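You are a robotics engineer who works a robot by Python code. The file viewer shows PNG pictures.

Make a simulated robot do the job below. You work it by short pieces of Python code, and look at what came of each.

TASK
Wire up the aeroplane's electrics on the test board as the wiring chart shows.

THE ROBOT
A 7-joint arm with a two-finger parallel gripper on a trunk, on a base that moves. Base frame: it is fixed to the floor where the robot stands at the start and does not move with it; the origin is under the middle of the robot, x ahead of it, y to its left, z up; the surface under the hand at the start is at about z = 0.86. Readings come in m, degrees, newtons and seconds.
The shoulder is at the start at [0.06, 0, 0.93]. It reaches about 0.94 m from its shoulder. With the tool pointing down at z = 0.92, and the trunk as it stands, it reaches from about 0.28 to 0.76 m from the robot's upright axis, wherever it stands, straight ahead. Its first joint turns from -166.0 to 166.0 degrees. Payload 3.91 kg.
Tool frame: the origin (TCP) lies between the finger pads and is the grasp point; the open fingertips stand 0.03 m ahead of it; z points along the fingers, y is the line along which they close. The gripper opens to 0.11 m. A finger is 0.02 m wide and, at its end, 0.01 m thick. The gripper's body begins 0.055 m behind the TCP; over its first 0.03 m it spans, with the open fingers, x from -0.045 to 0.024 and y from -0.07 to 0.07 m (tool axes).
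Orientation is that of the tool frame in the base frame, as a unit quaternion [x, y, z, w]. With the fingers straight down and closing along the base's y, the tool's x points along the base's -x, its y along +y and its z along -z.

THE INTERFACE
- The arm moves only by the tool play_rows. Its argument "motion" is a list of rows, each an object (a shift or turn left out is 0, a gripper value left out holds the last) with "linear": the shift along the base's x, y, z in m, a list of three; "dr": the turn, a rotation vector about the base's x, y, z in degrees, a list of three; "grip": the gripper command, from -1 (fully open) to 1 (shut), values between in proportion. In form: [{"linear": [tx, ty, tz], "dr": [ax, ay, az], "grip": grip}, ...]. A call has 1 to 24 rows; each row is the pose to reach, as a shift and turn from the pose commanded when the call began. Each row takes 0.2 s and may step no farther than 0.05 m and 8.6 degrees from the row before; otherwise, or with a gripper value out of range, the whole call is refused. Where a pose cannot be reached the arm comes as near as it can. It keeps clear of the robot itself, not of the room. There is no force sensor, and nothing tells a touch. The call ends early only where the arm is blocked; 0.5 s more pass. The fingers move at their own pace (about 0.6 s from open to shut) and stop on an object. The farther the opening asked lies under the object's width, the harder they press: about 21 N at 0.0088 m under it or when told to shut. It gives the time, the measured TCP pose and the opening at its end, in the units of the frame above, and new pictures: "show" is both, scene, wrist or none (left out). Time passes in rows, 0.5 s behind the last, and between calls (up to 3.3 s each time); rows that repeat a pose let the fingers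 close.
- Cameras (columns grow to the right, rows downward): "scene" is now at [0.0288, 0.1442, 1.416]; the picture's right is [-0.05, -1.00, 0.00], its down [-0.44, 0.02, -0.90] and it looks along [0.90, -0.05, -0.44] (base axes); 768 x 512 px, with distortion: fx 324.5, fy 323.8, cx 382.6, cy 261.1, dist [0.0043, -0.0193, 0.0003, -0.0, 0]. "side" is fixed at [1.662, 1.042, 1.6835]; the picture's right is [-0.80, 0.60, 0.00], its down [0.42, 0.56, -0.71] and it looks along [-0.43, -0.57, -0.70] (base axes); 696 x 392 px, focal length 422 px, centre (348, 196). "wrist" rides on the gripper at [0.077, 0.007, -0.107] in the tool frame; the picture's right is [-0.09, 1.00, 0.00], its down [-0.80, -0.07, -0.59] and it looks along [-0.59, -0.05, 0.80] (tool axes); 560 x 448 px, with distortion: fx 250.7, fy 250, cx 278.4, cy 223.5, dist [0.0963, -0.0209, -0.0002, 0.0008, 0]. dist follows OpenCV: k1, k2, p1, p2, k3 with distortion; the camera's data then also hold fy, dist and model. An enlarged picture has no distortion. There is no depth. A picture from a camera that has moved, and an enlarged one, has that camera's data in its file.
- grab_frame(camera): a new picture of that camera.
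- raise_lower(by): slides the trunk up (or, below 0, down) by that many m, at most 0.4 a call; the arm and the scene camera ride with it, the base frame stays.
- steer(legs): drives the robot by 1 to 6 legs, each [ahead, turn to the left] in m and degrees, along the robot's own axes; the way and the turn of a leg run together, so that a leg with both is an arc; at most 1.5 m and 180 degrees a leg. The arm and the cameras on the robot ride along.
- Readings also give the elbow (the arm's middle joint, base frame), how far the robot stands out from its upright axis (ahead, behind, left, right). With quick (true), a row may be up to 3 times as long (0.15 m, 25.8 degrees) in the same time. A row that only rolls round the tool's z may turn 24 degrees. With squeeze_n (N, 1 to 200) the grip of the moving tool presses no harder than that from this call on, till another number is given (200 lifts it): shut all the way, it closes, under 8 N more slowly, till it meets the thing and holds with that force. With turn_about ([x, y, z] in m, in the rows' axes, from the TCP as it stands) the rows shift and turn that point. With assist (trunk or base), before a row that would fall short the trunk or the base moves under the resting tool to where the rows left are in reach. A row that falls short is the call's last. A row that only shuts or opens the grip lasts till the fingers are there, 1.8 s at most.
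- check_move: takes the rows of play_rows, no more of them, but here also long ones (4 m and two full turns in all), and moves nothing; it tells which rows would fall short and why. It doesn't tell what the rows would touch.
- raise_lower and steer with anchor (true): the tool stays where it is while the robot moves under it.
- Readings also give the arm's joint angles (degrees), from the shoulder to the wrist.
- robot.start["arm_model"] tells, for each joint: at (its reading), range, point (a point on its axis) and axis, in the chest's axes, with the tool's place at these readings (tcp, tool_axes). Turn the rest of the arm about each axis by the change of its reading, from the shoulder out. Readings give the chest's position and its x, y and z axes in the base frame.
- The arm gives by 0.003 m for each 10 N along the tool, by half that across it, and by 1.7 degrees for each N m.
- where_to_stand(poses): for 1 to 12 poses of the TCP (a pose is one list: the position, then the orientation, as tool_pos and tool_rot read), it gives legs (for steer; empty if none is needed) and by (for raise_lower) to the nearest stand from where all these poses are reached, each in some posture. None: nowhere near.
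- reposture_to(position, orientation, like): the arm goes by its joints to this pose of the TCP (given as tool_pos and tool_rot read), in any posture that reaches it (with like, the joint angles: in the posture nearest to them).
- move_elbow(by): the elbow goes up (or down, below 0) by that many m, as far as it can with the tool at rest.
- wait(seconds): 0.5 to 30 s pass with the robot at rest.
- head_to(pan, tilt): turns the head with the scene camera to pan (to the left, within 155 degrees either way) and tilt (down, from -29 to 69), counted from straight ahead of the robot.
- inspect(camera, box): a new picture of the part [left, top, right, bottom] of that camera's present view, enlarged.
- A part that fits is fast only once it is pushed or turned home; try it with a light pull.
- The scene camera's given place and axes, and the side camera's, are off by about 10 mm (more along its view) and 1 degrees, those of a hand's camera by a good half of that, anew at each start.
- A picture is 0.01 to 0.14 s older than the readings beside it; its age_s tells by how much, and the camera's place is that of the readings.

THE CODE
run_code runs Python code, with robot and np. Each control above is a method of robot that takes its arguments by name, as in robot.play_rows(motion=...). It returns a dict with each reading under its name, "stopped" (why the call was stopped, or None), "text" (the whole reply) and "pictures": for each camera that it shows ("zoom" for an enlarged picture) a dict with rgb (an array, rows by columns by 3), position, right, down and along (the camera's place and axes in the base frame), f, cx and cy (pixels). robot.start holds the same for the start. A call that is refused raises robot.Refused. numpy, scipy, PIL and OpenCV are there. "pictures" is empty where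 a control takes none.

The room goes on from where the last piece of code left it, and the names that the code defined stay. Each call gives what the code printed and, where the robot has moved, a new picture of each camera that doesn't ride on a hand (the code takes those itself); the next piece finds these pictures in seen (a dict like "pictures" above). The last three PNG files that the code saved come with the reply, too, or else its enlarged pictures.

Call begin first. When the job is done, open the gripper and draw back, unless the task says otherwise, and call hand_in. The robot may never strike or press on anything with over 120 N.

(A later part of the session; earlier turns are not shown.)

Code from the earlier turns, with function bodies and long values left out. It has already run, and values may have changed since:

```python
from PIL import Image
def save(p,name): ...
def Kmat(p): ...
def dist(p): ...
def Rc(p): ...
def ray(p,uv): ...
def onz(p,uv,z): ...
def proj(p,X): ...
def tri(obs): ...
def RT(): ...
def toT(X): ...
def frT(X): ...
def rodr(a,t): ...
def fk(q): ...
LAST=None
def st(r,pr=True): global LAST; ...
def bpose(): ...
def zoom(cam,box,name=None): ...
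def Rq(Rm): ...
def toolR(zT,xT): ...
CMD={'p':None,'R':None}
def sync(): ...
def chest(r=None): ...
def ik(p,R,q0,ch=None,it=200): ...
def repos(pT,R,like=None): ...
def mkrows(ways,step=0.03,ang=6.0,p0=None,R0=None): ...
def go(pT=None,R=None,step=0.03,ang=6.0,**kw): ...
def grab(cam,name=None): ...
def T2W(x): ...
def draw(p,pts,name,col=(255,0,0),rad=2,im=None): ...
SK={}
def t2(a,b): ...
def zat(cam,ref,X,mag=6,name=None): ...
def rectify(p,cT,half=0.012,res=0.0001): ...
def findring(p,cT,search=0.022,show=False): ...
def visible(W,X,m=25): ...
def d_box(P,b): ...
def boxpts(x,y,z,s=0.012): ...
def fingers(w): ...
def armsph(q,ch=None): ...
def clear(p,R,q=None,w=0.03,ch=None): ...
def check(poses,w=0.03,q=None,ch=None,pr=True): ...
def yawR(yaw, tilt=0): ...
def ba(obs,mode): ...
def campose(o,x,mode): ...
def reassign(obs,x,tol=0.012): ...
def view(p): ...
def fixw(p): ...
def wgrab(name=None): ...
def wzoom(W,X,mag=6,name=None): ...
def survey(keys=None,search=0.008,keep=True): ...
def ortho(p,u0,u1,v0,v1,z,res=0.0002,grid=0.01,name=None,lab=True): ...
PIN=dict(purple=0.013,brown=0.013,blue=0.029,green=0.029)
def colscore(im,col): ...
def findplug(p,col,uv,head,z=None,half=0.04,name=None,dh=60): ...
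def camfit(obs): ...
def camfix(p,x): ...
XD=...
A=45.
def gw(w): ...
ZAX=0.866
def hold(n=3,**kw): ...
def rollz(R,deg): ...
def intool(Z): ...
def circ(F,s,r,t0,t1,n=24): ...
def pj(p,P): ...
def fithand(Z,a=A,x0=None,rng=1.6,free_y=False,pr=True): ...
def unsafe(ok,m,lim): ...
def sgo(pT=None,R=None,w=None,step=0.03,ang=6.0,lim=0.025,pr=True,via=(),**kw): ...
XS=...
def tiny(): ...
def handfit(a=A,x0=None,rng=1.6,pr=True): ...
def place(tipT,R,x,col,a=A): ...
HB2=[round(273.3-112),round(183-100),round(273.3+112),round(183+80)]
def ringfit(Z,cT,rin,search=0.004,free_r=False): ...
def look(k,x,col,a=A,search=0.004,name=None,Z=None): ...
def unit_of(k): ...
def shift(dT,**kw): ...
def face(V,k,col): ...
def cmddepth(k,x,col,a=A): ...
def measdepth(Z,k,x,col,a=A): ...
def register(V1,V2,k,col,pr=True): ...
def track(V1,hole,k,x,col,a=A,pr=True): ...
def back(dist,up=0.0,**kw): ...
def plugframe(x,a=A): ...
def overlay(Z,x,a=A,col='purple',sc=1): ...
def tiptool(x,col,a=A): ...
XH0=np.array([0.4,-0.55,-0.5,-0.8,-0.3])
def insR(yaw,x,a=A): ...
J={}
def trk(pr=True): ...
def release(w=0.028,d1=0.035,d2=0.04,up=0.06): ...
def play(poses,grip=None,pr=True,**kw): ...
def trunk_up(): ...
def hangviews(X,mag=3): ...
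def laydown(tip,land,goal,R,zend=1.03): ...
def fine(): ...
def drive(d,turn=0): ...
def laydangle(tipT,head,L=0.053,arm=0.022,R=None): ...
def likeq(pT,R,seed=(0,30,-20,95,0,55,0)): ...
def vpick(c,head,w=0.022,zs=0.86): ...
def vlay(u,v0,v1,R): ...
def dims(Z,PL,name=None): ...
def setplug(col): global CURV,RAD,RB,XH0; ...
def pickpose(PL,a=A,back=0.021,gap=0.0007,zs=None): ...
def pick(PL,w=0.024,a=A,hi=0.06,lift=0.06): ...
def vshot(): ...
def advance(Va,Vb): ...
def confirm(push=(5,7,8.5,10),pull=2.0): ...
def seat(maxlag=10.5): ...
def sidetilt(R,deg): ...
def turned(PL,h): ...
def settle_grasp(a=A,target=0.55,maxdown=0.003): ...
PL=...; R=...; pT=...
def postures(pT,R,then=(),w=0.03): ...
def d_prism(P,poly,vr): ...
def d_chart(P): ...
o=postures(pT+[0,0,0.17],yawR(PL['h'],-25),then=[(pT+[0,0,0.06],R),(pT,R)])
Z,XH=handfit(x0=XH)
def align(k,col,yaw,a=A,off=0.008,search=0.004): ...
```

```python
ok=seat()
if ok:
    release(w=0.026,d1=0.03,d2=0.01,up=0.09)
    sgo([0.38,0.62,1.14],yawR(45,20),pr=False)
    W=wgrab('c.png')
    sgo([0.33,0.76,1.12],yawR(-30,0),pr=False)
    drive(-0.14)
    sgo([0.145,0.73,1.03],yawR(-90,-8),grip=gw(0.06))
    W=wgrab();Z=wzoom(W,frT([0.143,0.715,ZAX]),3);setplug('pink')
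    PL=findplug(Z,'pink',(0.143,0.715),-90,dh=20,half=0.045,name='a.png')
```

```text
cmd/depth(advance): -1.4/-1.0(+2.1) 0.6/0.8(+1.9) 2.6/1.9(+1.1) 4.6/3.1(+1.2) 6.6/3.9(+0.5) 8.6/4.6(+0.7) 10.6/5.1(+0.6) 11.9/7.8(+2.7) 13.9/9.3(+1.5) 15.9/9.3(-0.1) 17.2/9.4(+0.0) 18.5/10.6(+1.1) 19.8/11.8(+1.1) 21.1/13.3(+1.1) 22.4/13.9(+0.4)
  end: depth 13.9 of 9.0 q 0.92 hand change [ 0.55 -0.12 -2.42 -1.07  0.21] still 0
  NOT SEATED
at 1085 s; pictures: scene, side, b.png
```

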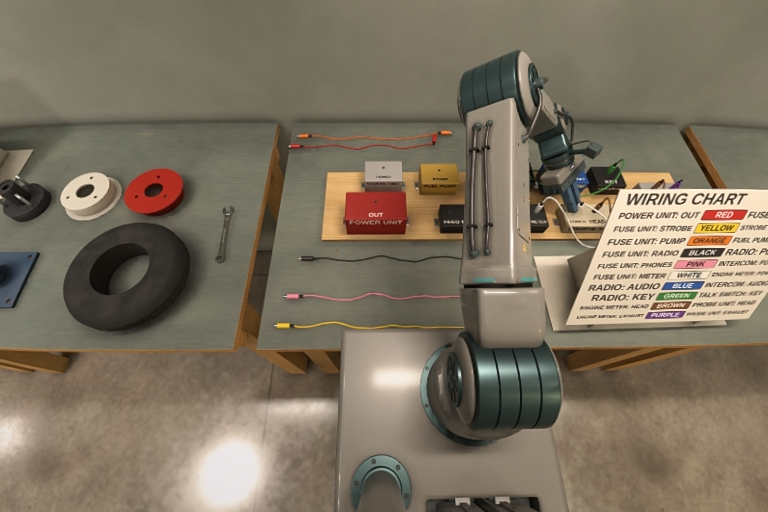

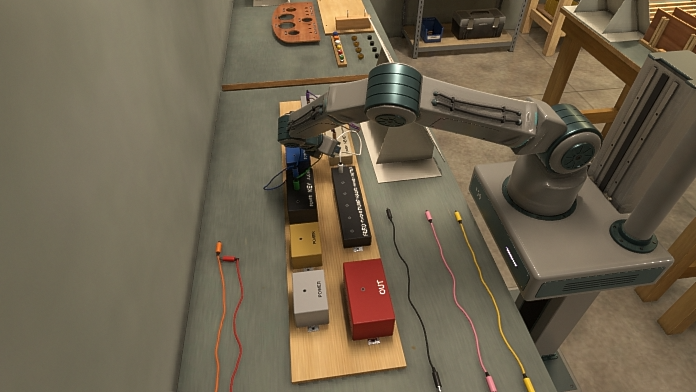

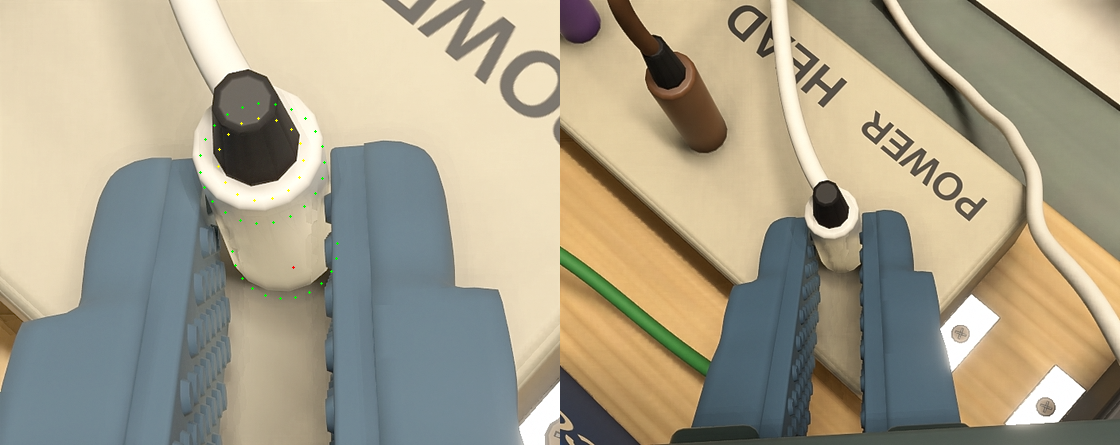

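```python
def pulltest(d=0.002):
    Va=vshot();shift([0,0,d],step=0.001);adv,q=advance(Va,vshot());print('  light pull: plug moved %.2f mm'%-adv,'q',round(q,2));shift([0,0,-d],step=0.001);return abs(adv)<0.45
def seat(maxlag=10.5):
    k,col,a,x0=J['k'],J['col'],J['a'],J['x'];L=PIN[col]*1000;hist=[];still=0;Va=vshot();e,q=trk(False);dep=e[2]*1000;moved=False
    for i in range(45):
        cd=cmddepth(k,x0,col,a);stp=2.0 if (dep<4 or dep>L-8) else 3.0
        if cd-dep>5: stp=1.3
        shift([0,0,-stp/1000],step=0.0012);Z,x=handfit(a,x0=x0,pr=False);Vb=vshot();adv,q=advance(Va,Vb);Va=Vb;md=measdepth(Z,k,x0,col,a);cd=cmddepth(k,x0,col,a)
        nd=0.6*(dep+adv)+0.4*md if q>0.45 else md
        if q<=0.45: adv=nd-dep
        hist.append('%.1f/%.1f(%+.1f)'%(cd,nd,adv));still=still+1 if adv<0.2 else 0;dep=nd
        moved=abs(x[0]-x0[0])>1.0 or abs(x[3]-x0[3])>3.5 or x[2]-x0[2]<-1.8
        if moved or (cd-dep>3.5 and dep<2.0) or cd-dep>maxlag or (still>=2 and dep>L-1.5 and cd-dep>6.8) or dep>L+3.5: break
    print('  cmd/depth(advance):',' '.join(hist));print('  end: depth %.1f of %.1f'%(dep,L),'q',round(q,2),'hand change',np.round(x-x0,2),'still',still)
    im1=overlay(Z,x0,a,col);shift([0,0,(cd-dep)/1000],step=0.002);J['dep']=dep
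    ok=(not moved) and still>=1 and L-1.5<dep<L+3.5
    if ok: ok=pulltest()
    Image.fromarray(np.hstack([im1,zoom('wrist',HB2)['rgb']])).save('b.png');print('  seated' if ok else '  NOT SEATED');return ok
if pulltest():
    release(w=0.026,d1=0.03,d2=0.01,up=0.09)
    sgo([0.38,0.62,1.14],yawR(45,20),pr=False)
    W=wgrab('c.png')
    sgo([0.33,0.76,1.12],yawR(-30,0),pr=False)
    S=camfix(grab('scene'),XS);zat('scene',S,frT([0.38,0.53,0.93]),5,'b.png')
    drive(-0.14)
    sgo([0.145,0.73,1.03],yawR(-90,-8),grip=gw(0.06))
    W=wgrab();Z=wzoom(W,frT([0.143,0.715,ZAX]),3);setplug('pink')
    PL=findplug(Z,'pink',(0.143,0.715),-90,dh=20,half=0.045,name='a.png')
```

```text
light pull: plug moved -0.11 mm q 0.91
t 1089.3 stop None T [0.3875 0.5078 1.0517] w 0.0254 q [-3.3, 56.5, -41.3, 78.3, -10.3, 69.5, -67.5] base [-0.138   0.8284] -0.1 chest z 1.1606 elb [0.2517 0.8215 1.3465]
   clear {}
t 1097.1 stop None T [0.3323 0.7606 1.1208] w 0.0254 q [-22.2, 39.2, -44.4, 87.1, 28.8, 65.7, 2.1] base [-0.2841  0.8253] -0.1 chest z 1.1613 elb [0.0301 0.9    1.4375]
t 1099.8 stop None T [0.146  0.7282 1.0285] w 0.0599 q [-41.5, 33.8, -62.7, 129.5, 38.0, 37.5, 42.8] base [-0.2839  0.8252] -0.1 chest z 1.1604 elb [-0.0325  0.949   1.4654]
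   clear {}
  plug pink 0.138 0.7342 head -90.5 fit 0.88
at 1100 s; pictures: scene, side, c.png, b.png, a.png
```

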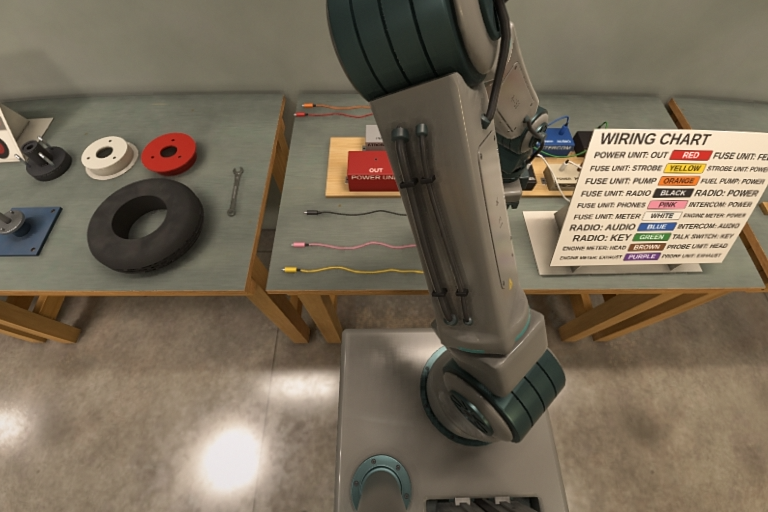

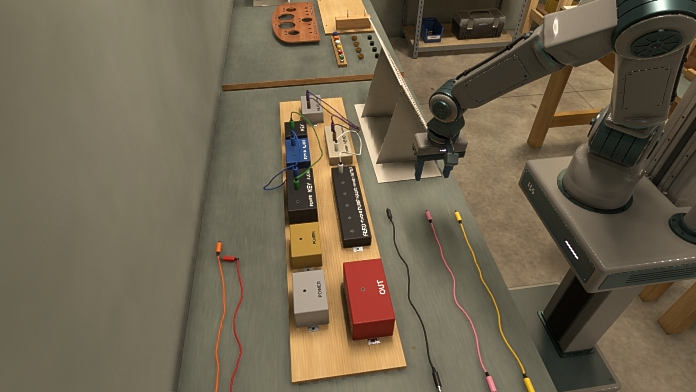

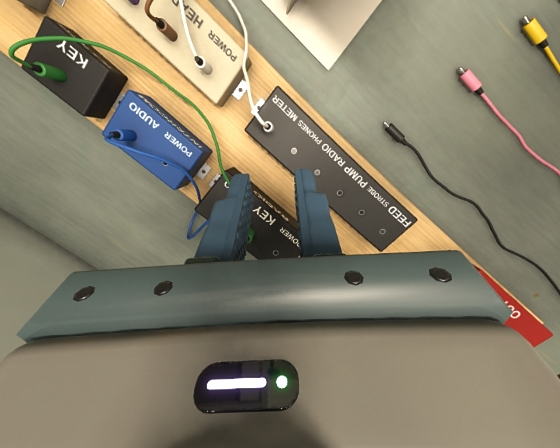

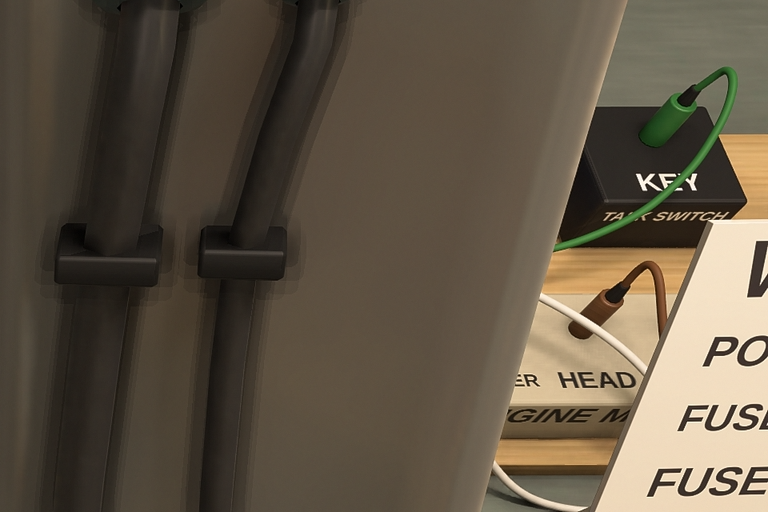

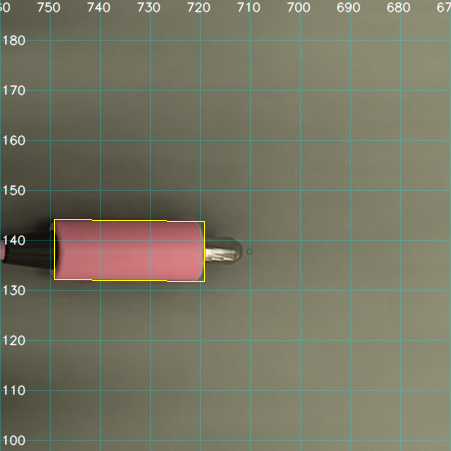

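```python
XH=pick(PL,w=0.026);R=CMD['R']
sgo([0.17,0.78,1.03],yawR(-90,-45),pr=False)
sgo([0.20,0.77,1.03],rollz(yawR(-90,-45),-90),pr=False)
sgo([0.24,0.73,1.02],yawR(90,A),pr=False)
drive(0.05)
sgo([0.345,0.645,0.995],None,step=0.012)
W=wgrab('c.png')
ok=align('fPHONES','pink',90)
```

```text
t 1104.2 stop None T [0.1389 0.7547 0.8877] w 0.0257 q [-62.1, 75.7, -57.6, 127.8, 44.4, 23.0, 71.2] base [-0.2839  0.8252] -0.1 chest z 1.1599 elb [-0.0179  1.1386  1.2331]
   clear {'h_tab': 0.034, 'f_tab': 0.002}
  hand fit [-0.02 -0.82  0.87  1.54 -1.87] edges [0.36 0.7  0.61]
  hand fit [-0.03 -0.35 -1.24  2.39  0.59] edges [0.33 0.71 0.55]
  width 0.0109
  hand fit [ 0.68 -0.45 -1.46 -1.23  1.26] edges [0.55 0.88 0.69]
t 1118.2 stop None T [0.239  0.7308 1.018 ] w 0.0108 q [-41.2, 39.4, -41.8, 123.2, -35.3, 35.5, -53.4] base [-0.231   0.8225] 0.0 chest z 1.1595 elb [0.0429 0.982  1.4365]
t 1121.0 stop None T [0.3456 0.6435 0.9943] w 0.0108 q [-21.3, 49.8, -35.0, 101.9, -32.9, 36.4, -65.1] base [-0.2313  0.8225] 0.0 chest z 1.1595 elb [0.1234 0.9181 1.3831]
   clear {'f_box': 0.059}
  hand fit [ 0.98 -0.61 -0.75 -1.38  0.09] edges [0.58 0.64 0.91]
t 1123.5 stop None T [0.3508 0.6317 0.957 ] w 0.0108 q [-19.9, 55.3, -34.9, 100.0, -33.2, 33.4, -62.6] base [-0.2313  0.8225] 0.0 chest z 1.1595 elb [0.1445 0.9199 1.351 ]
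   clear {'f_tab': 0.069, 'h_box': 0.053, 'f_box': 0.021}
  hand fit [ 0.97 -0.57 -0.61 -1.59  0.44] edges [0.58 0.82 0.91]
  hole-SK [-0.37  0.06  0.  ] hole-tip [ 0.88  8.16 -9.32] score 0.8 r 3.2
  cmd depth -2.55 meas -2.71 tracked hole-tip [ 0.46 -0.49 -3.07] q 0.81
  cmd depth -2.55 meas -2.71 tracked hole-tip [ 0.5  -0.43 -3.1 ] q 0.81
  cmd depth -2.55 meas -2.93 tracked hole-tip [-0.66  0.49 -2.92] q 0.79
  cmd depth -2.55 meas -2.8 tracked hole-tip [ 0.38  0.42 -2.74] q 0.81
at 1128 s; pictures: scene, side, c.png, a.png
```

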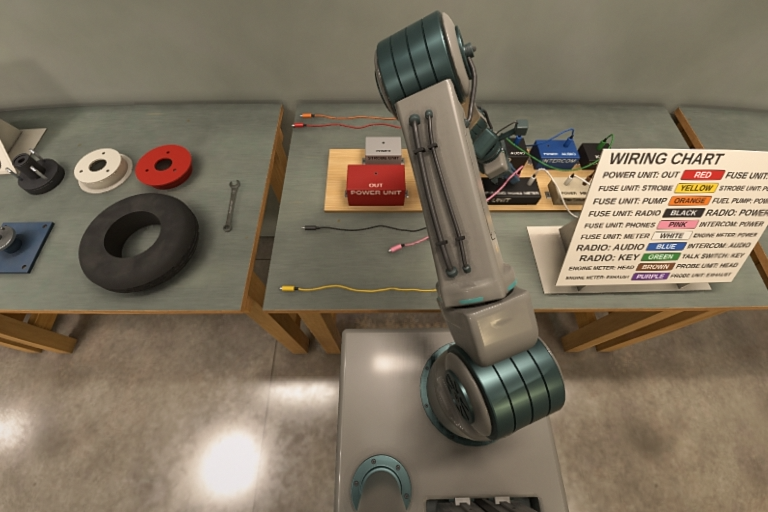

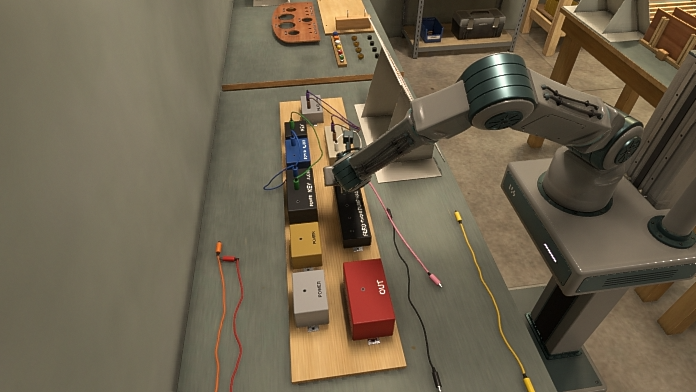

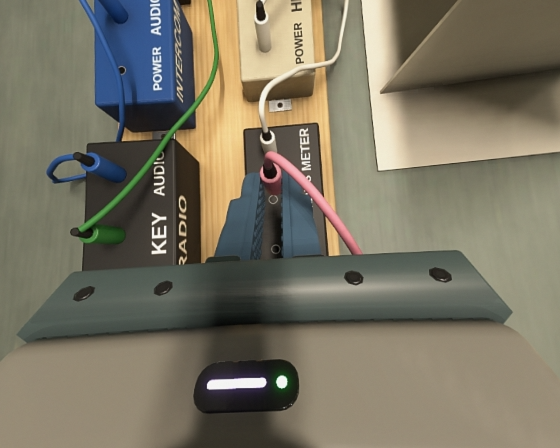

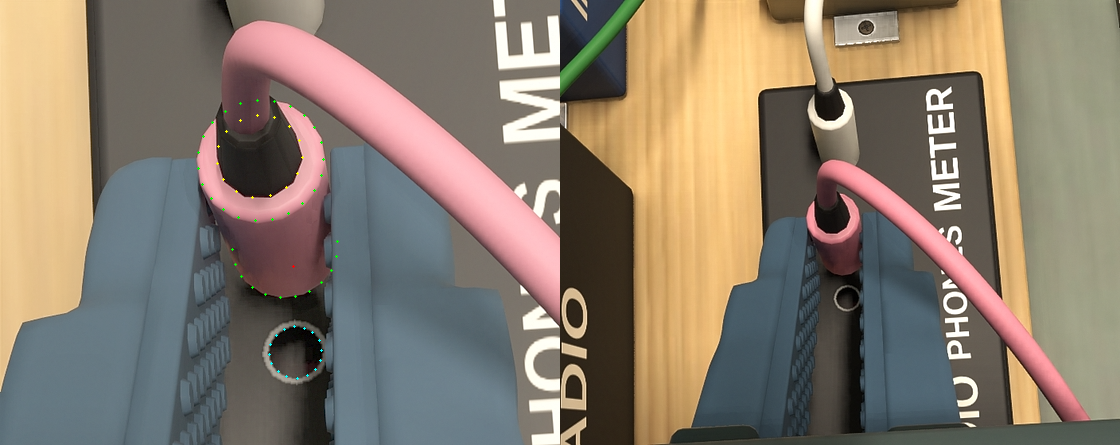

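```python
def findloose(col,px,head,cam='side',dh=35):
    c=toT(onz(camfix(grab(cam),XD if cam=='side' else XS),px,ZAX));setplug(col)
    sgo([c[0]+0.005,c[1]+0.005,1.04],yawR(head,0),grip=gw(0.07),pr=False)
    W=wgrab('c.png');Z=wzoom(W,frT(c),2.5)
    PL=findplug(Z,col,c[:2],head,dh=dh,half=0.055,name='a.png')
    pT,R=pickpose(PL,gap=0.0012);check(mkrows([(frT(pT+[0,0,0.06]),R),(frT(pT),R)]),w=0.024);return PL
ok=seat()
if ok:
    release(w=0.024,d1=0.045,d2=0.04,up=0.05)
    PL=findloose('pink',(435,279),110)
```

```text
cmd/depth(advance): -0.5/-1.7(+1.1) 1.5/0.6(+2.1) 3.5/1.9(+1.3) 5.5/3.2(+1.3) 7.5/3.9(+0.6) 9.5/5.1(+0.8) 11.5/5.6(+0.6) 12.8/8.5(+2.6) 14.8/9.8(+1.4) 16.8/9.9(+0.1) 18.1/9.6(-0.1)
  end: depth 9.6 of 9.0 q 0.92 hand change [ 0.05 -0.04  0.08 -0.16 -0.12] still 2
  light pull: plug moved -0.09 mm q 0.91
  seated
t 1141.2 stop None T [0.3512 0.6999 1.0489] w 0.024 q [-27.5, 44.2, -34.9, 100.5, -31.9, 46.5, -65.5] base [-0.2313  0.8225] 0.0 chest z 1.1608 elb [0.0908 0.9382 1.4142]
   clear {}
  plug pink 0.1799 0.9337 head 115.0 fit 0.89
  check ik True jm 16 q [  20.   52.   16.  118.   37.   43. -156.] {'h_chart': 0.196, 'h_wall': 0.474, 'h_tab': 0.033, 'f_tab': 0.001, 'h_box': 0.03, 'f_box': 0.066, 'a_chart': 0.109, 'a_wall': 0.46, 'a_box': 0.068}
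at 1144 s; pictures: scene, side, b.png, c.png, a.png
```

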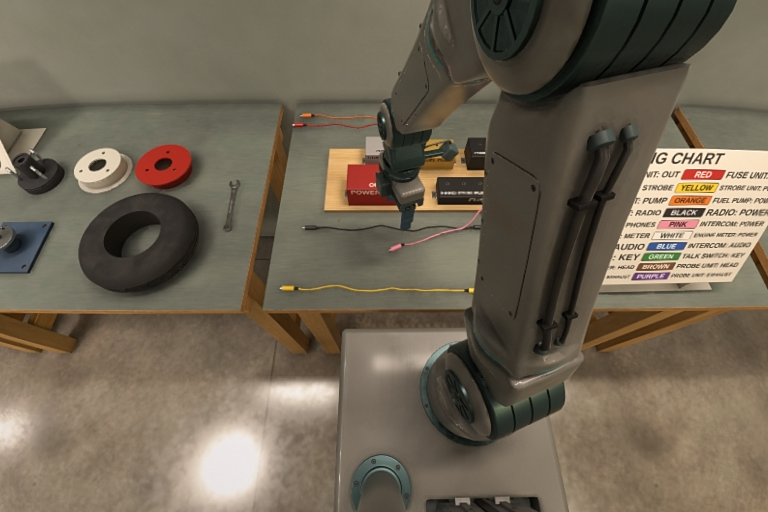

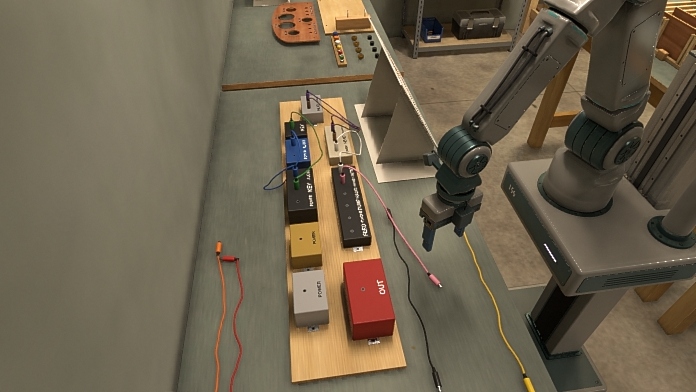

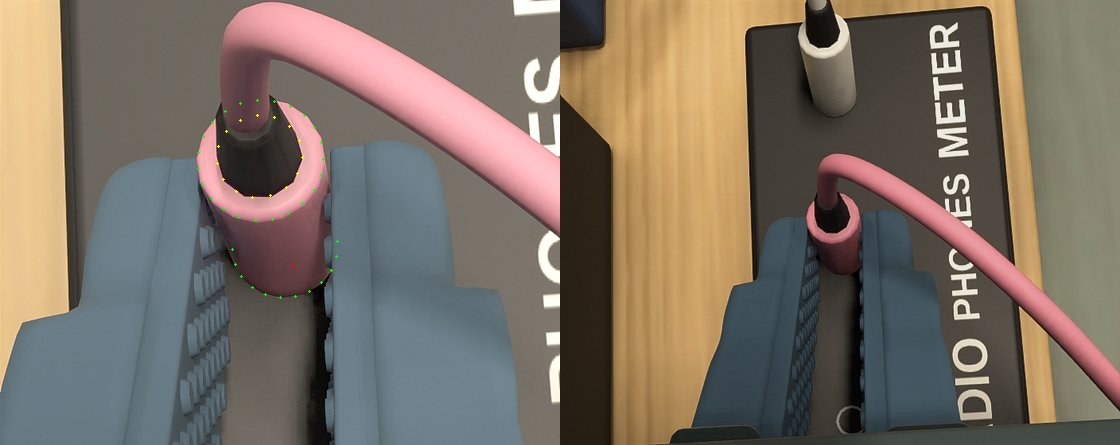

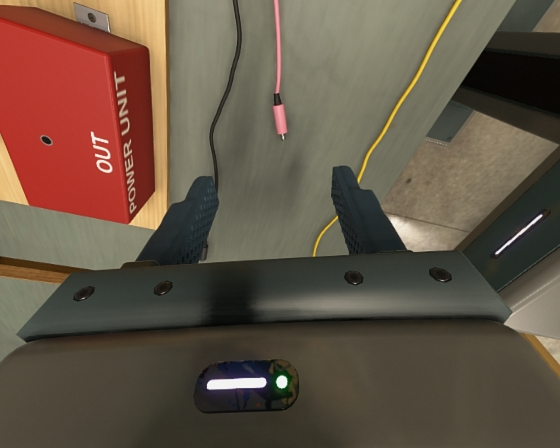

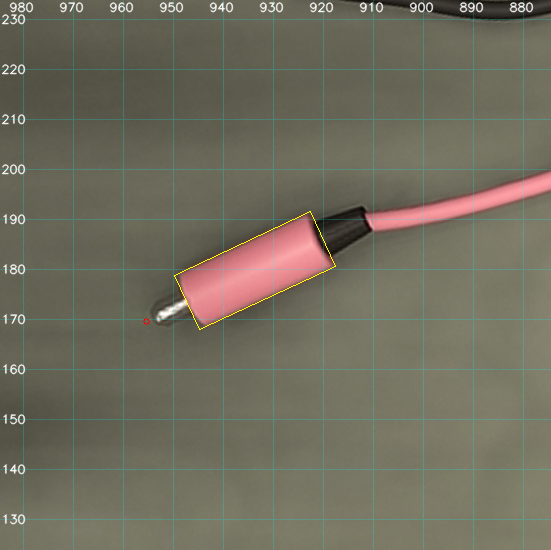

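```python
XH=pick(PL,w=0.024)
sgo([0.25,0.84,1.04],yawR(105,0),ang=5,pr=False)
sgo([0.32,0.76,1.14],yawR(90,A),ang=5,pr=False)
drive(0.13)
sgo([0.36,0.63,1.25],None,step=0.02,pr=False)
sgo([0.41,0.50,1.21],None,step=0.02,pr=False)
sgo([0.44,0.50,1.09],yawR(100,A),step=0.015)
W=wgrab('c.png');Z1=wzoom(W,frT(SK['iPOWER']),3,'a.png')
D=camfix(grab('side'),XD);Z2=camfix(zat('side',D,frT([0.46,0.52,0.94]),6,'b.png'),XD)
```

```text
t 1148.4 stop None T [0.1906 0.9152 0.8902] w 0.0241 q [19.3, 52.2, 16.0, 117.8, 37.0, 43.5, -155.8] base [-0.2313  0.8225] 0.0 chest z 1.1589 elb [0.1349 0.7265 1.3646]
   clear {'h_tab': 0.034, 'f_tab': 0.002, 'h_box': 0.031, 'f_box': 0.066, 'a_box': 0.068}
  hand fit [ 0.88 -0.14  0.71  1.43  2.52] edges [0.25 0.77 0.5 ]
  hand fit [ 1.26 -0.47  0.51 -0.59  0.11] edges [0.6  0.77 0.77]
  width 0.0102
  hand fit [ 1.4  -0.5   1.06 -0.74  0.24] edges [0.59 0.85 0.79]
t 1160.1 stop None T [0.3218 0.7596 1.1396] w 0.0101 q [-44.1, 13.7, -35.3, 127.7, -44.4, 58.4, -51.2] base [-0.1033  0.8258] 0.0 chest z 1.1597 elb [0.0618 0.8949 1.5218]
t 1167.0 stop None T [0.4398 0.4991 1.0898] w 0.0103 q [-8.8, 37.4, -40.9, 106.6, -39.7, 23.3, -86.1] base [-0.1033  0.8258] 0.0 chest z 1.1588 elb [0.2134 0.8423 1.446 ]
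   clear {}
at 1167 s; pictures: scene, side, c.png, a.png, b.png
```

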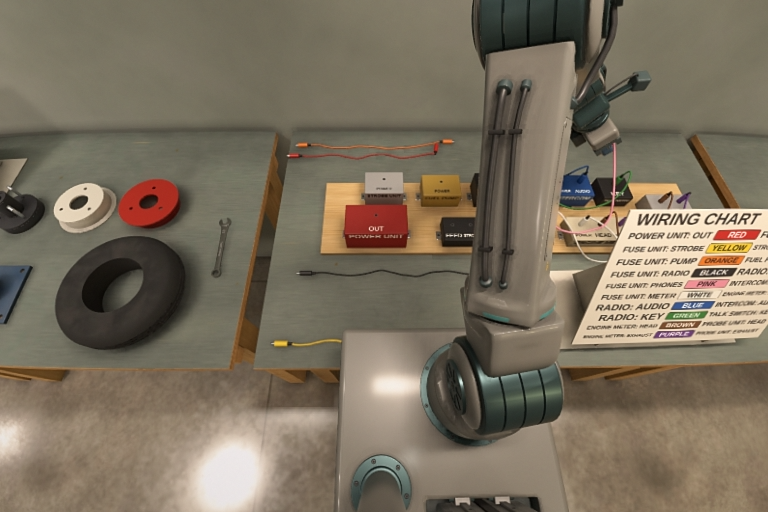

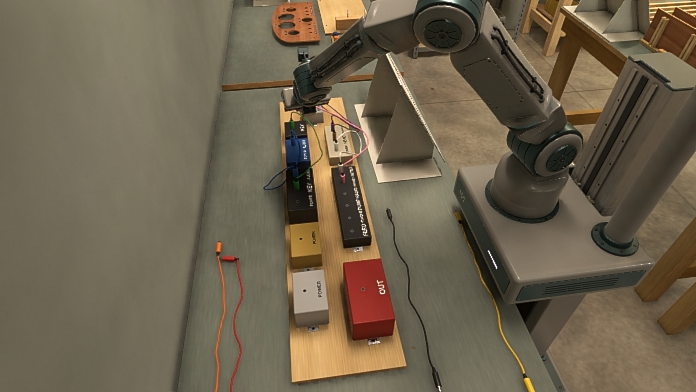

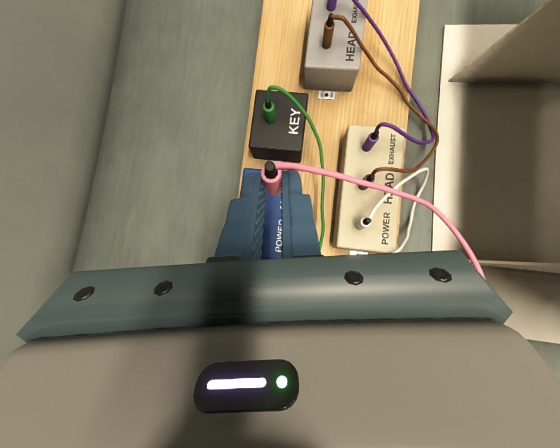

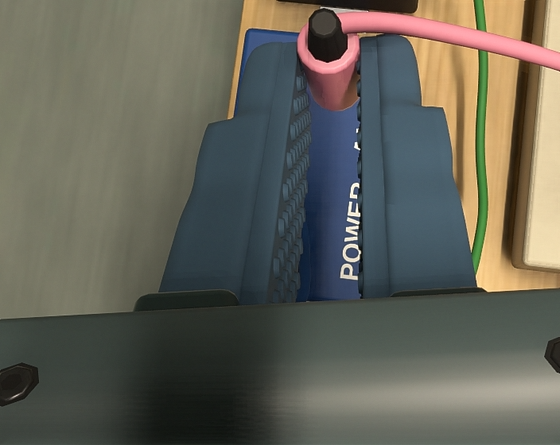

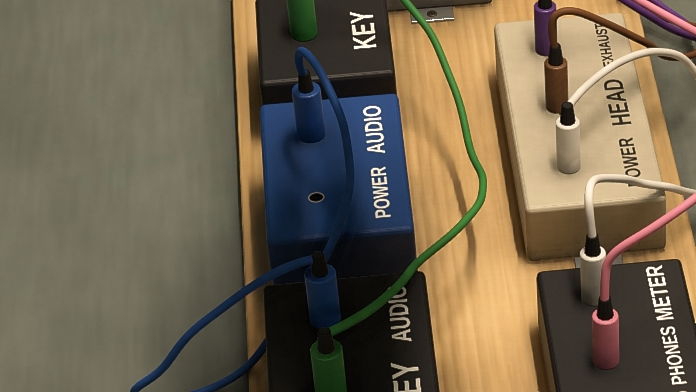

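```python
drive(0.08)
sgo([0.47,0.505,1.08],yawR(35,A),step=0.015)
sgo([0.492,0.51,1.03],None,step=0.012,pr=False)
W=wgrab('c.png')
SK['iPOWER']=SK['iPOWER']+[-0.0005,-0.0007,-0.0005]
ok=align('iPOWER','pink',35)
```

```text
t 1169.5 stop None T [0.44   0.499  1.0903] w 0.0103 q [-17.2, 33.8, -53.5, 121.1, -46.6, 13.3, -80.7] base [-0.0172  0.826 ] -0.2 chest z 1.1598 elb [0.2682 0.8642 1.4664]
t 1172.1 stop None T [0.4706 0.504  1.079 ] w 0.0103 q [-0.9, 52.0, -40.9, 81.3, -10.1, 74.7, -63.2] base [-0.0173  0.8259] -0.2 chest z 1.1598 elb [0.3536 0.8053 1.3696]
   clear {}
  hand fit [ 1.39 -0.59  0.42 -1.22 -0.82] edges [0.59 0.77 0.89]
t 1176.0 stop None T [0.488  0.5081 0.9734] w 0.0102 q [0.8, 63.5, -37.6, 77.5, -6.6, 69.4, -58.4] base [-0.0173  0.8259] -0.2 chest z 1.1603 elb [0.3937 0.7984 1.3   ]
   clear {'h_box': 0.067, 'f_box': 0.022}
  hand fit [ 1.61 -0.7   1.38 -1.52 -0.97] edges [0.55 0.77 0.9 ]
  hole-SK [ 0.64 -0.37  0.  ] hole-tip [ 7.61  3.18 -8.51] score 0.81 r 3.2
  cmd depth -2.53 meas -2.44 tracked hole-tip [ 0.49  0.54 -2.65] q 0.61
  cmd depth -2.53 meas -2.29 tracked hole-tip [ 0.38 -0.45 -2.5 ] q 0.59
at 1179 s; pictures: scene, side, c.png, a.png
```

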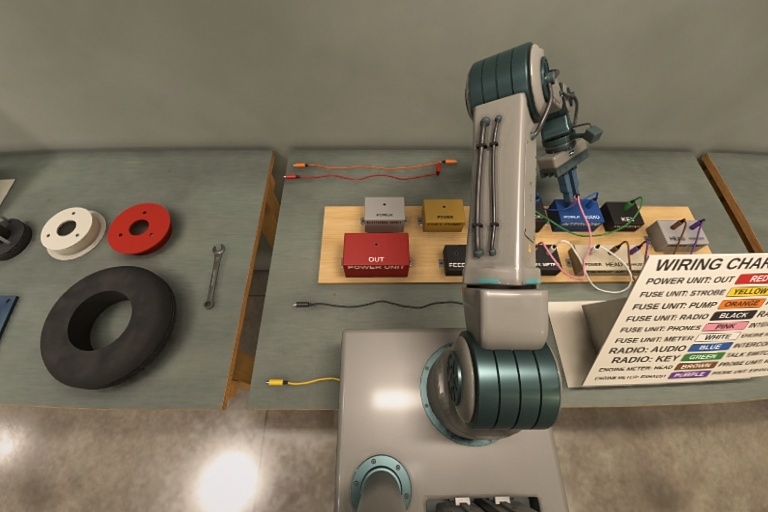

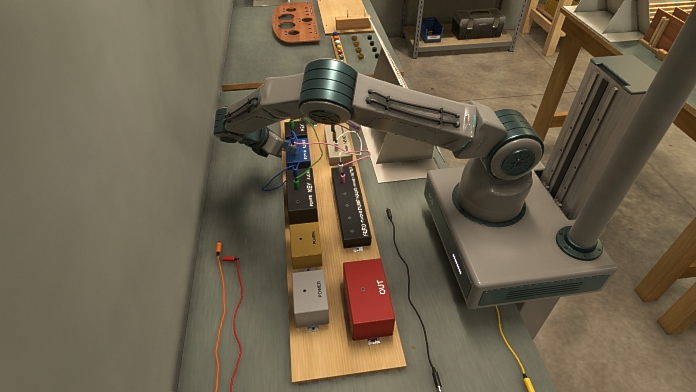

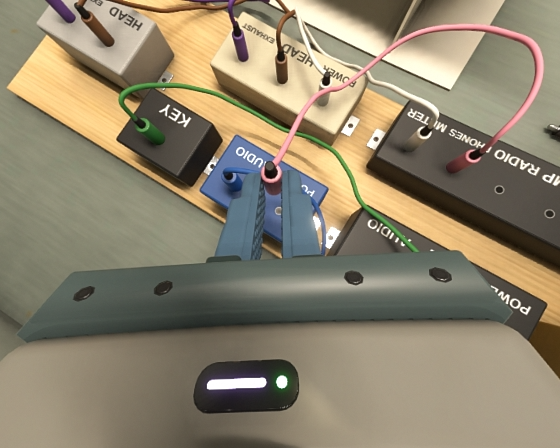

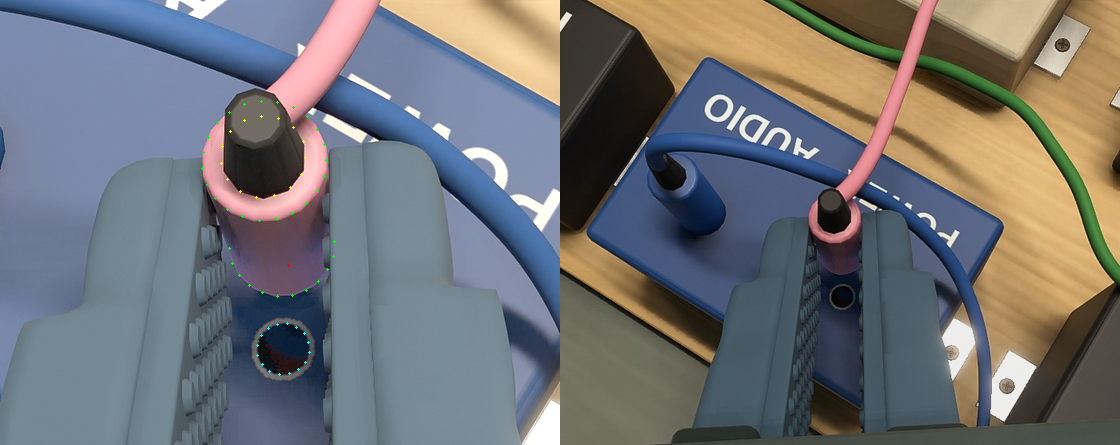

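```python
ok=seat()
if ok:
    release(w=0.024,d1=0.03,d2=0.0,up=0.09)
    sgo([0.46,0.60,1.15],yawR(35,20),pr=False)
    W=wgrab('c.png')
    sgo([0.37,0.76,1.12],yawR(-30,0),pr=False)
    drive(-0.2)
    sgo([0.24,0.72,1.03],yawR(-90,-8),grip=gw(0.06))
    W=wgrab();Z=wzoom(W,frT([0.24,0.71,ZAX]),3);setplug('black')
    PL=findplug(Z,'black',(0.24,0.71),-90,dh=20,half=0.04,name='a.png')
```

```text
cmd/depth(advance): -0.5/-0.3(+2.4) 1.5/0.5(+0.9) 3.5/1.7(+1.2) 5.5/2.9(+1.1) 7.5/4.1(+1.0) 9.5/4.4(+0.6) 10.8/7.1(+2.8) 12.8/9.0(+1.6) 14.8/9.0(+0.0) 16.1/9.2(+0.2)
  end: depth 9.2 of 9.0 q 0.89 hand change [ 0.12  0.02  0.38 -0.14  0.34] still 2
  light pull: plug moved 0.17 mm q 0.88
  seated
t 1190.4 stop None T [0.5134 0.5221 1.0671] w 0.0236 q [-0.8, 56.9, -39.1, 72.3, -8.5, 80.2, -61.5] base [-0.0173  0.8259] -0.2 chest z 1.1592 elb [0.3725 0.8068 1.3433]
   clear {'a_wall': 0.078}
t 1199.3 stop None T [0.3721 0.7604 1.1193] w 0.0236 q [-20.8, 33.9, -39.6, 93.0, 23.7, 61.6, 4.6] base [-0.2231  0.8247] -0.1 chest z 1.1602 elb [0.0709 0.887  1.4597]
t 1201.9 stop None T [0.2386 0.7207 1.0298] w 0.0595 q [-35.1, 34.0, -56.4, 123.6, 32.9, 38.5, 47.9] base [-0.2231  0.8247] -0.1 chest z 1.1603 elb [0.0459 0.9311 1.4653]
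   clear {}
  plug black 0.2404 0.7121 head -91.5 fit 0.58
at 1202 s; pictures: scene, side, b.png, c.png, a.png
```

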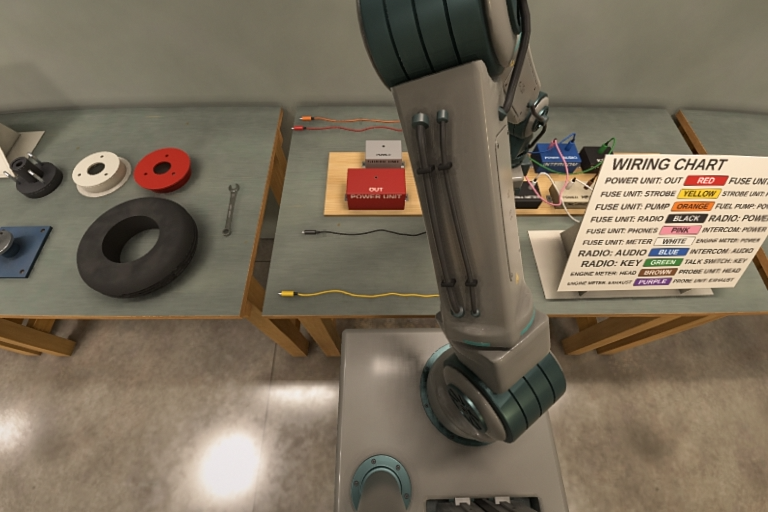

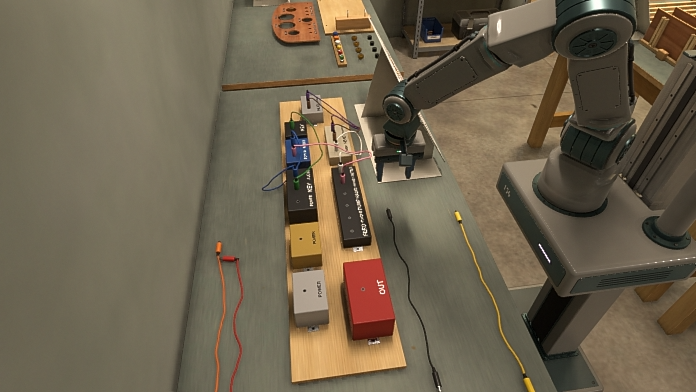

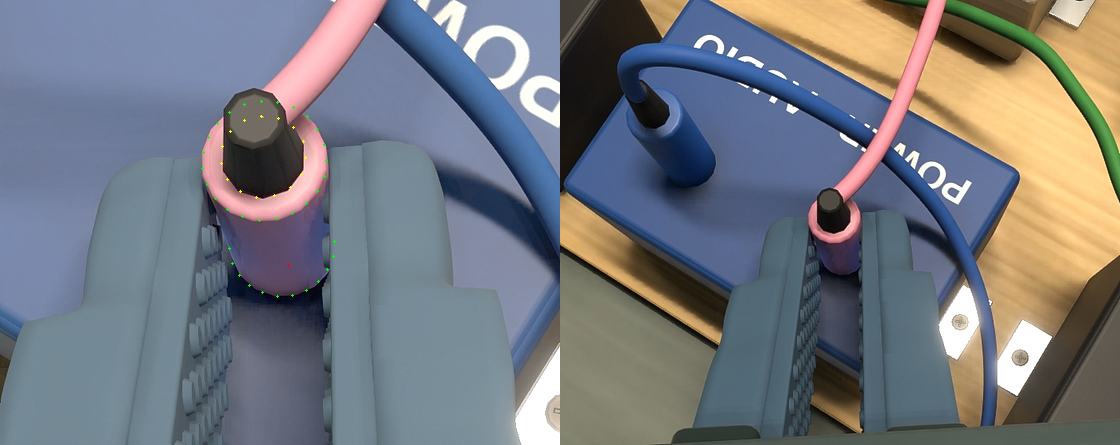

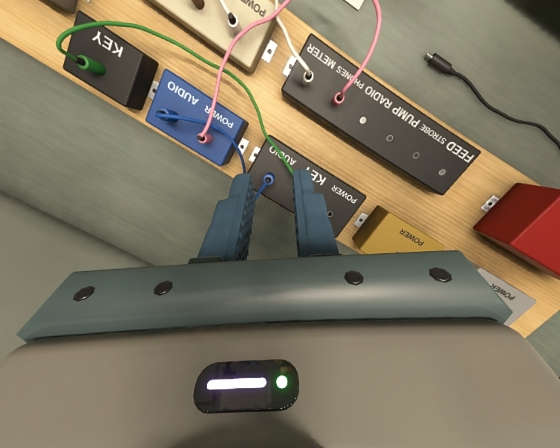

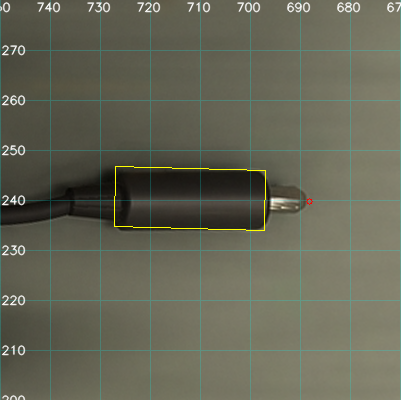

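```python
PL['c'][:2]=[0.2400,0.7112];PL['h']=-90
TURN=True
try: XH=pick(turned(PL,-81),w=0.025)
finally: TURN=False
sgo([0.22,0.80,1.08],yawR(-90,-45),pr=False)
sgo([0.21,0.88,1.15],rollz(yawR(-90,-45),-90),pr=False)
sgo([0.21,0.98,1.24],yawR(90,A),pr=False)
sgo([0.21,1.02,1.35],None,step=0.012,pr=False)
sgo([0.19,0.97,1.35],None,step=0.008);robot.wait(seconds=12)
Z,XH=handfit(x0=XH);Image.fromarray(overlay(Z,XH,A,'black')).save('a.png')
Z1,Z2=hangviews([0.17,0.96,0.95],3)
```

```text
t 1206.2 stop None T [0.237  0.7315 0.8898] w 0.0248 q [-54.4, 70.9, -53.7, 126.7, 36.7, 10.7, 67.5] base [-0.223   0.8248] -0.1 chest z 1.1603 elb [0.0776 1.1035 1.2648]
   clear {'h_tab': 0.034, 'f_tab': 0.002, 'h_box': 0.013, 'f_box': 0.021, 'a_box': 0.073}
  hand fit [ 0.25 -0.63  0.62 -2.35 -0.06] edges [0.49 0.76 0.8 ]
  width 0.0104
  hand fit [ 0.56 -0.66  1.53 -2.71 -0.06] edges [0.63 0.72 0.78]
t 1223.7 stop None T [0.1888 0.9699 1.3503] w 0.0103 q [-81.5, 14.0, -50.8, 91.8, -27.9, 102.2, -61.1] base [-0.2231  0.8247] -0.1 chest z 1.1598 elb [-0.1111  0.9325  1.5227]
   clear {}
  hand fit [ 0.4  -0.7   0.92 -2.57 -1.01] edges [0.65 0.84 0.9 ]
at 1236 s; pictures: scene, side, a.png, b.png, c.png
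```

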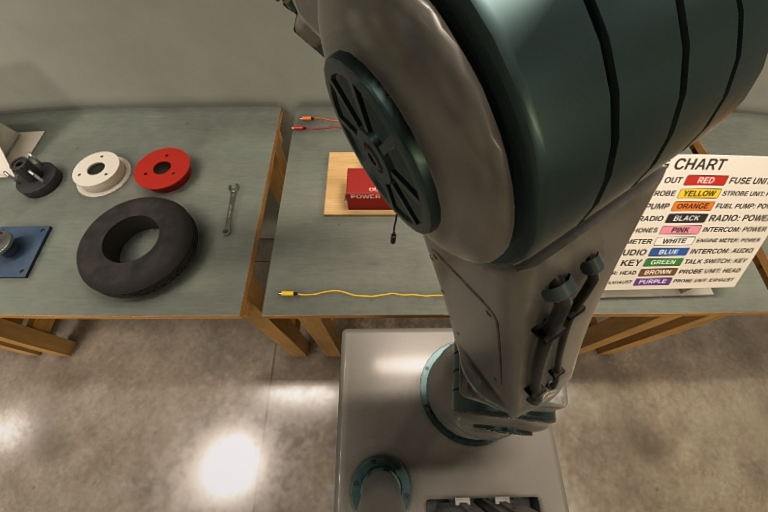

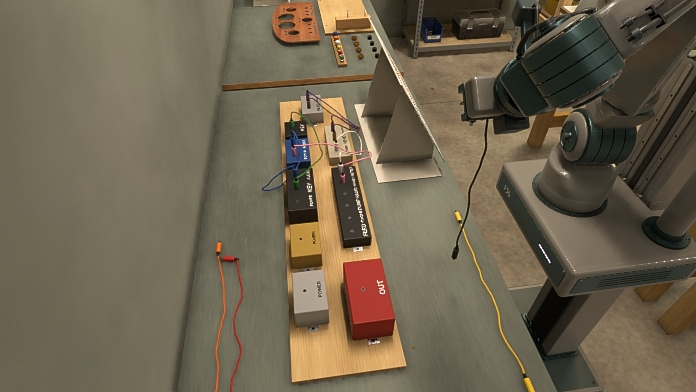

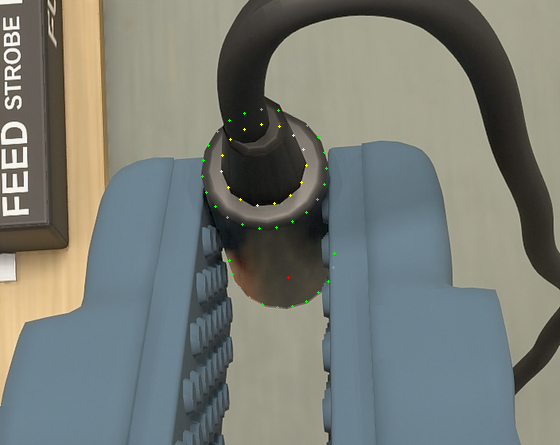

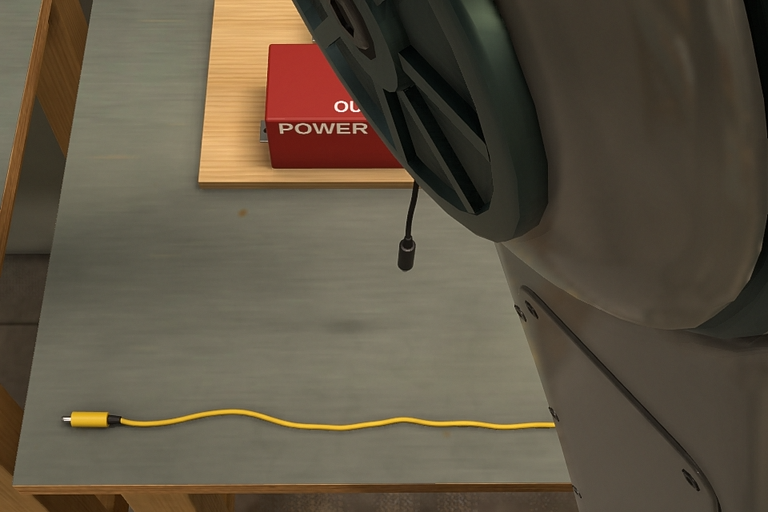

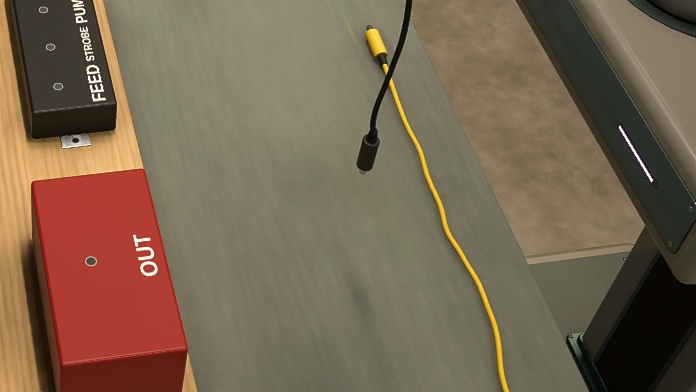

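```python
X=tri([(Z1,(405,273)),(Z2,(362,175))]);tip=toT(X[0]);print(tip,X[1])
RI=insR(90,XH)
laydown(tip,[0.155,0.97,0.86],[0.35,0.69],RI,zend=1.005)
W=wgrab('c.png')
ok=align('fRADIO','black',90)
```

```text
[0.1546 0.9444 0.9509] [0.0001, 0.0001]
  hang offset [-0.0354 -0.0256 -0.3991]
t 1256.4 stop None T [0.349  0.6907 1.0047] w 0.0103 q [-33.9, 52.3, -44.7, 104.3, -22.2, 37.2, -69.8] base [-0.223   0.8247] -0.1 chest z 1.1602 elb [0.1186 0.9827 1.3711]
   clear {'f_box': 0.07}
  hand fit [ 0.21 -0.6   0.23 -2.35 -0.7 ] edges [0.58 0.76 0.88]
t 1258.5 stop None T [0.3495 0.6747 0.9575] w 0.0103 q [-31.0, 57.7, -42.7, 103.6, -21.7, 32.6, -67.5] base [-0.223   0.8247] -0.1 chest z 1.1602 elb [0.1433 0.9759 1.341 ]
   clear {'f_tab': 0.07, 'h_box': 0.054, 'f_box': 0.022}
  hand fit [ 0.29 -0.7   0.78 -2.63 -1.03] edges [0.57 0.77 0.89]
  hole-SK [ 0.03 -0.59  0.  ] hole-tip [ 2.08  7.43 -8.7 ] score 0.83 r 3.21
  cmd depth -2.75 meas -4.07 tracked hole-tip [-0.27  0.11 -3.59] q 0.67
at 1260 s; pictures: scene, side, c.png, a.png
```

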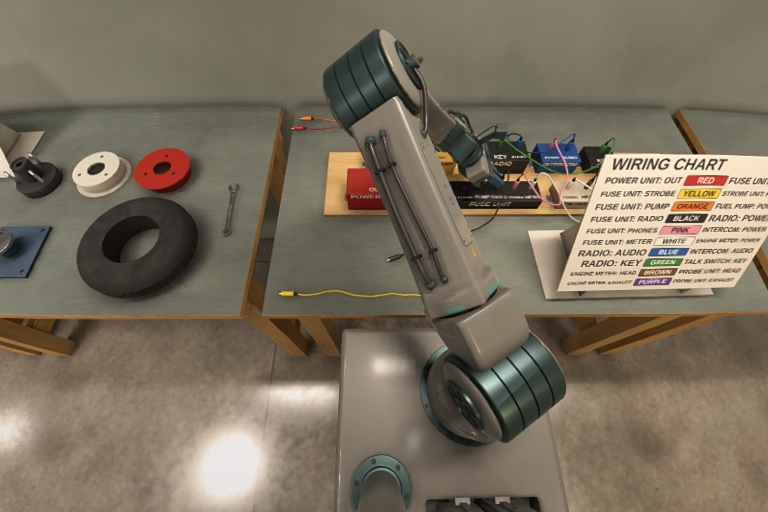

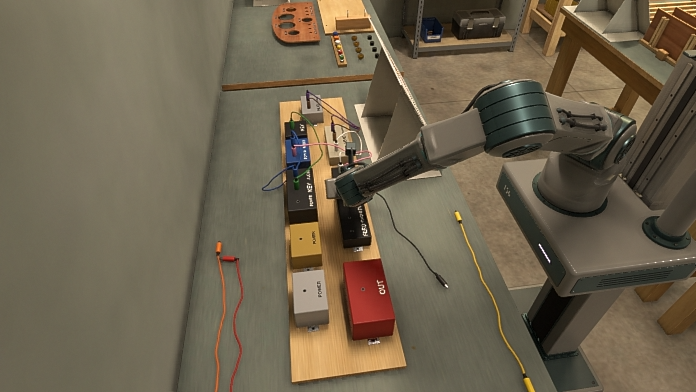

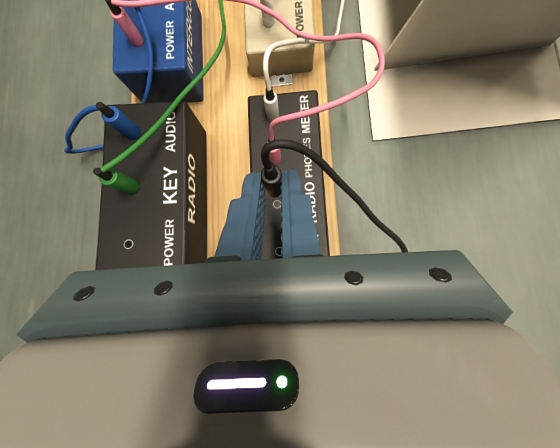

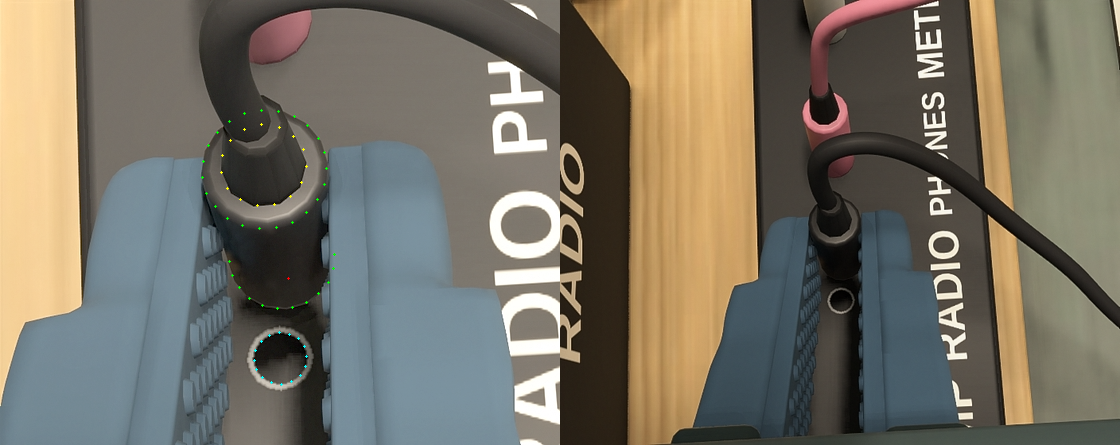

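```python
ok=seat()
print(ok)
```

```text
cmd/depth(advance): -0.8/-1.2(+2.3) 1.2/0.9(+2.1) 3.2/2.2(+1.2) 5.2/2.6(+0.6) 7.2/4.1(+1.2) 9.2/4.7(+0.7) 11.2/7.7(+3.0) 13.2/9.3(+1.6) 15.2/9.4(-0.0) 16.5/9.6(+0.0)
  end: depth 9.6 of 9.0 q 0.89 hand change [ 0.04 -0.    0.04  0.25  0.01] still 2
  light pull: plug moved -0.13 mm q 0.92
  seated
True
at 1269 s; pictures: scene, side, b.png
```

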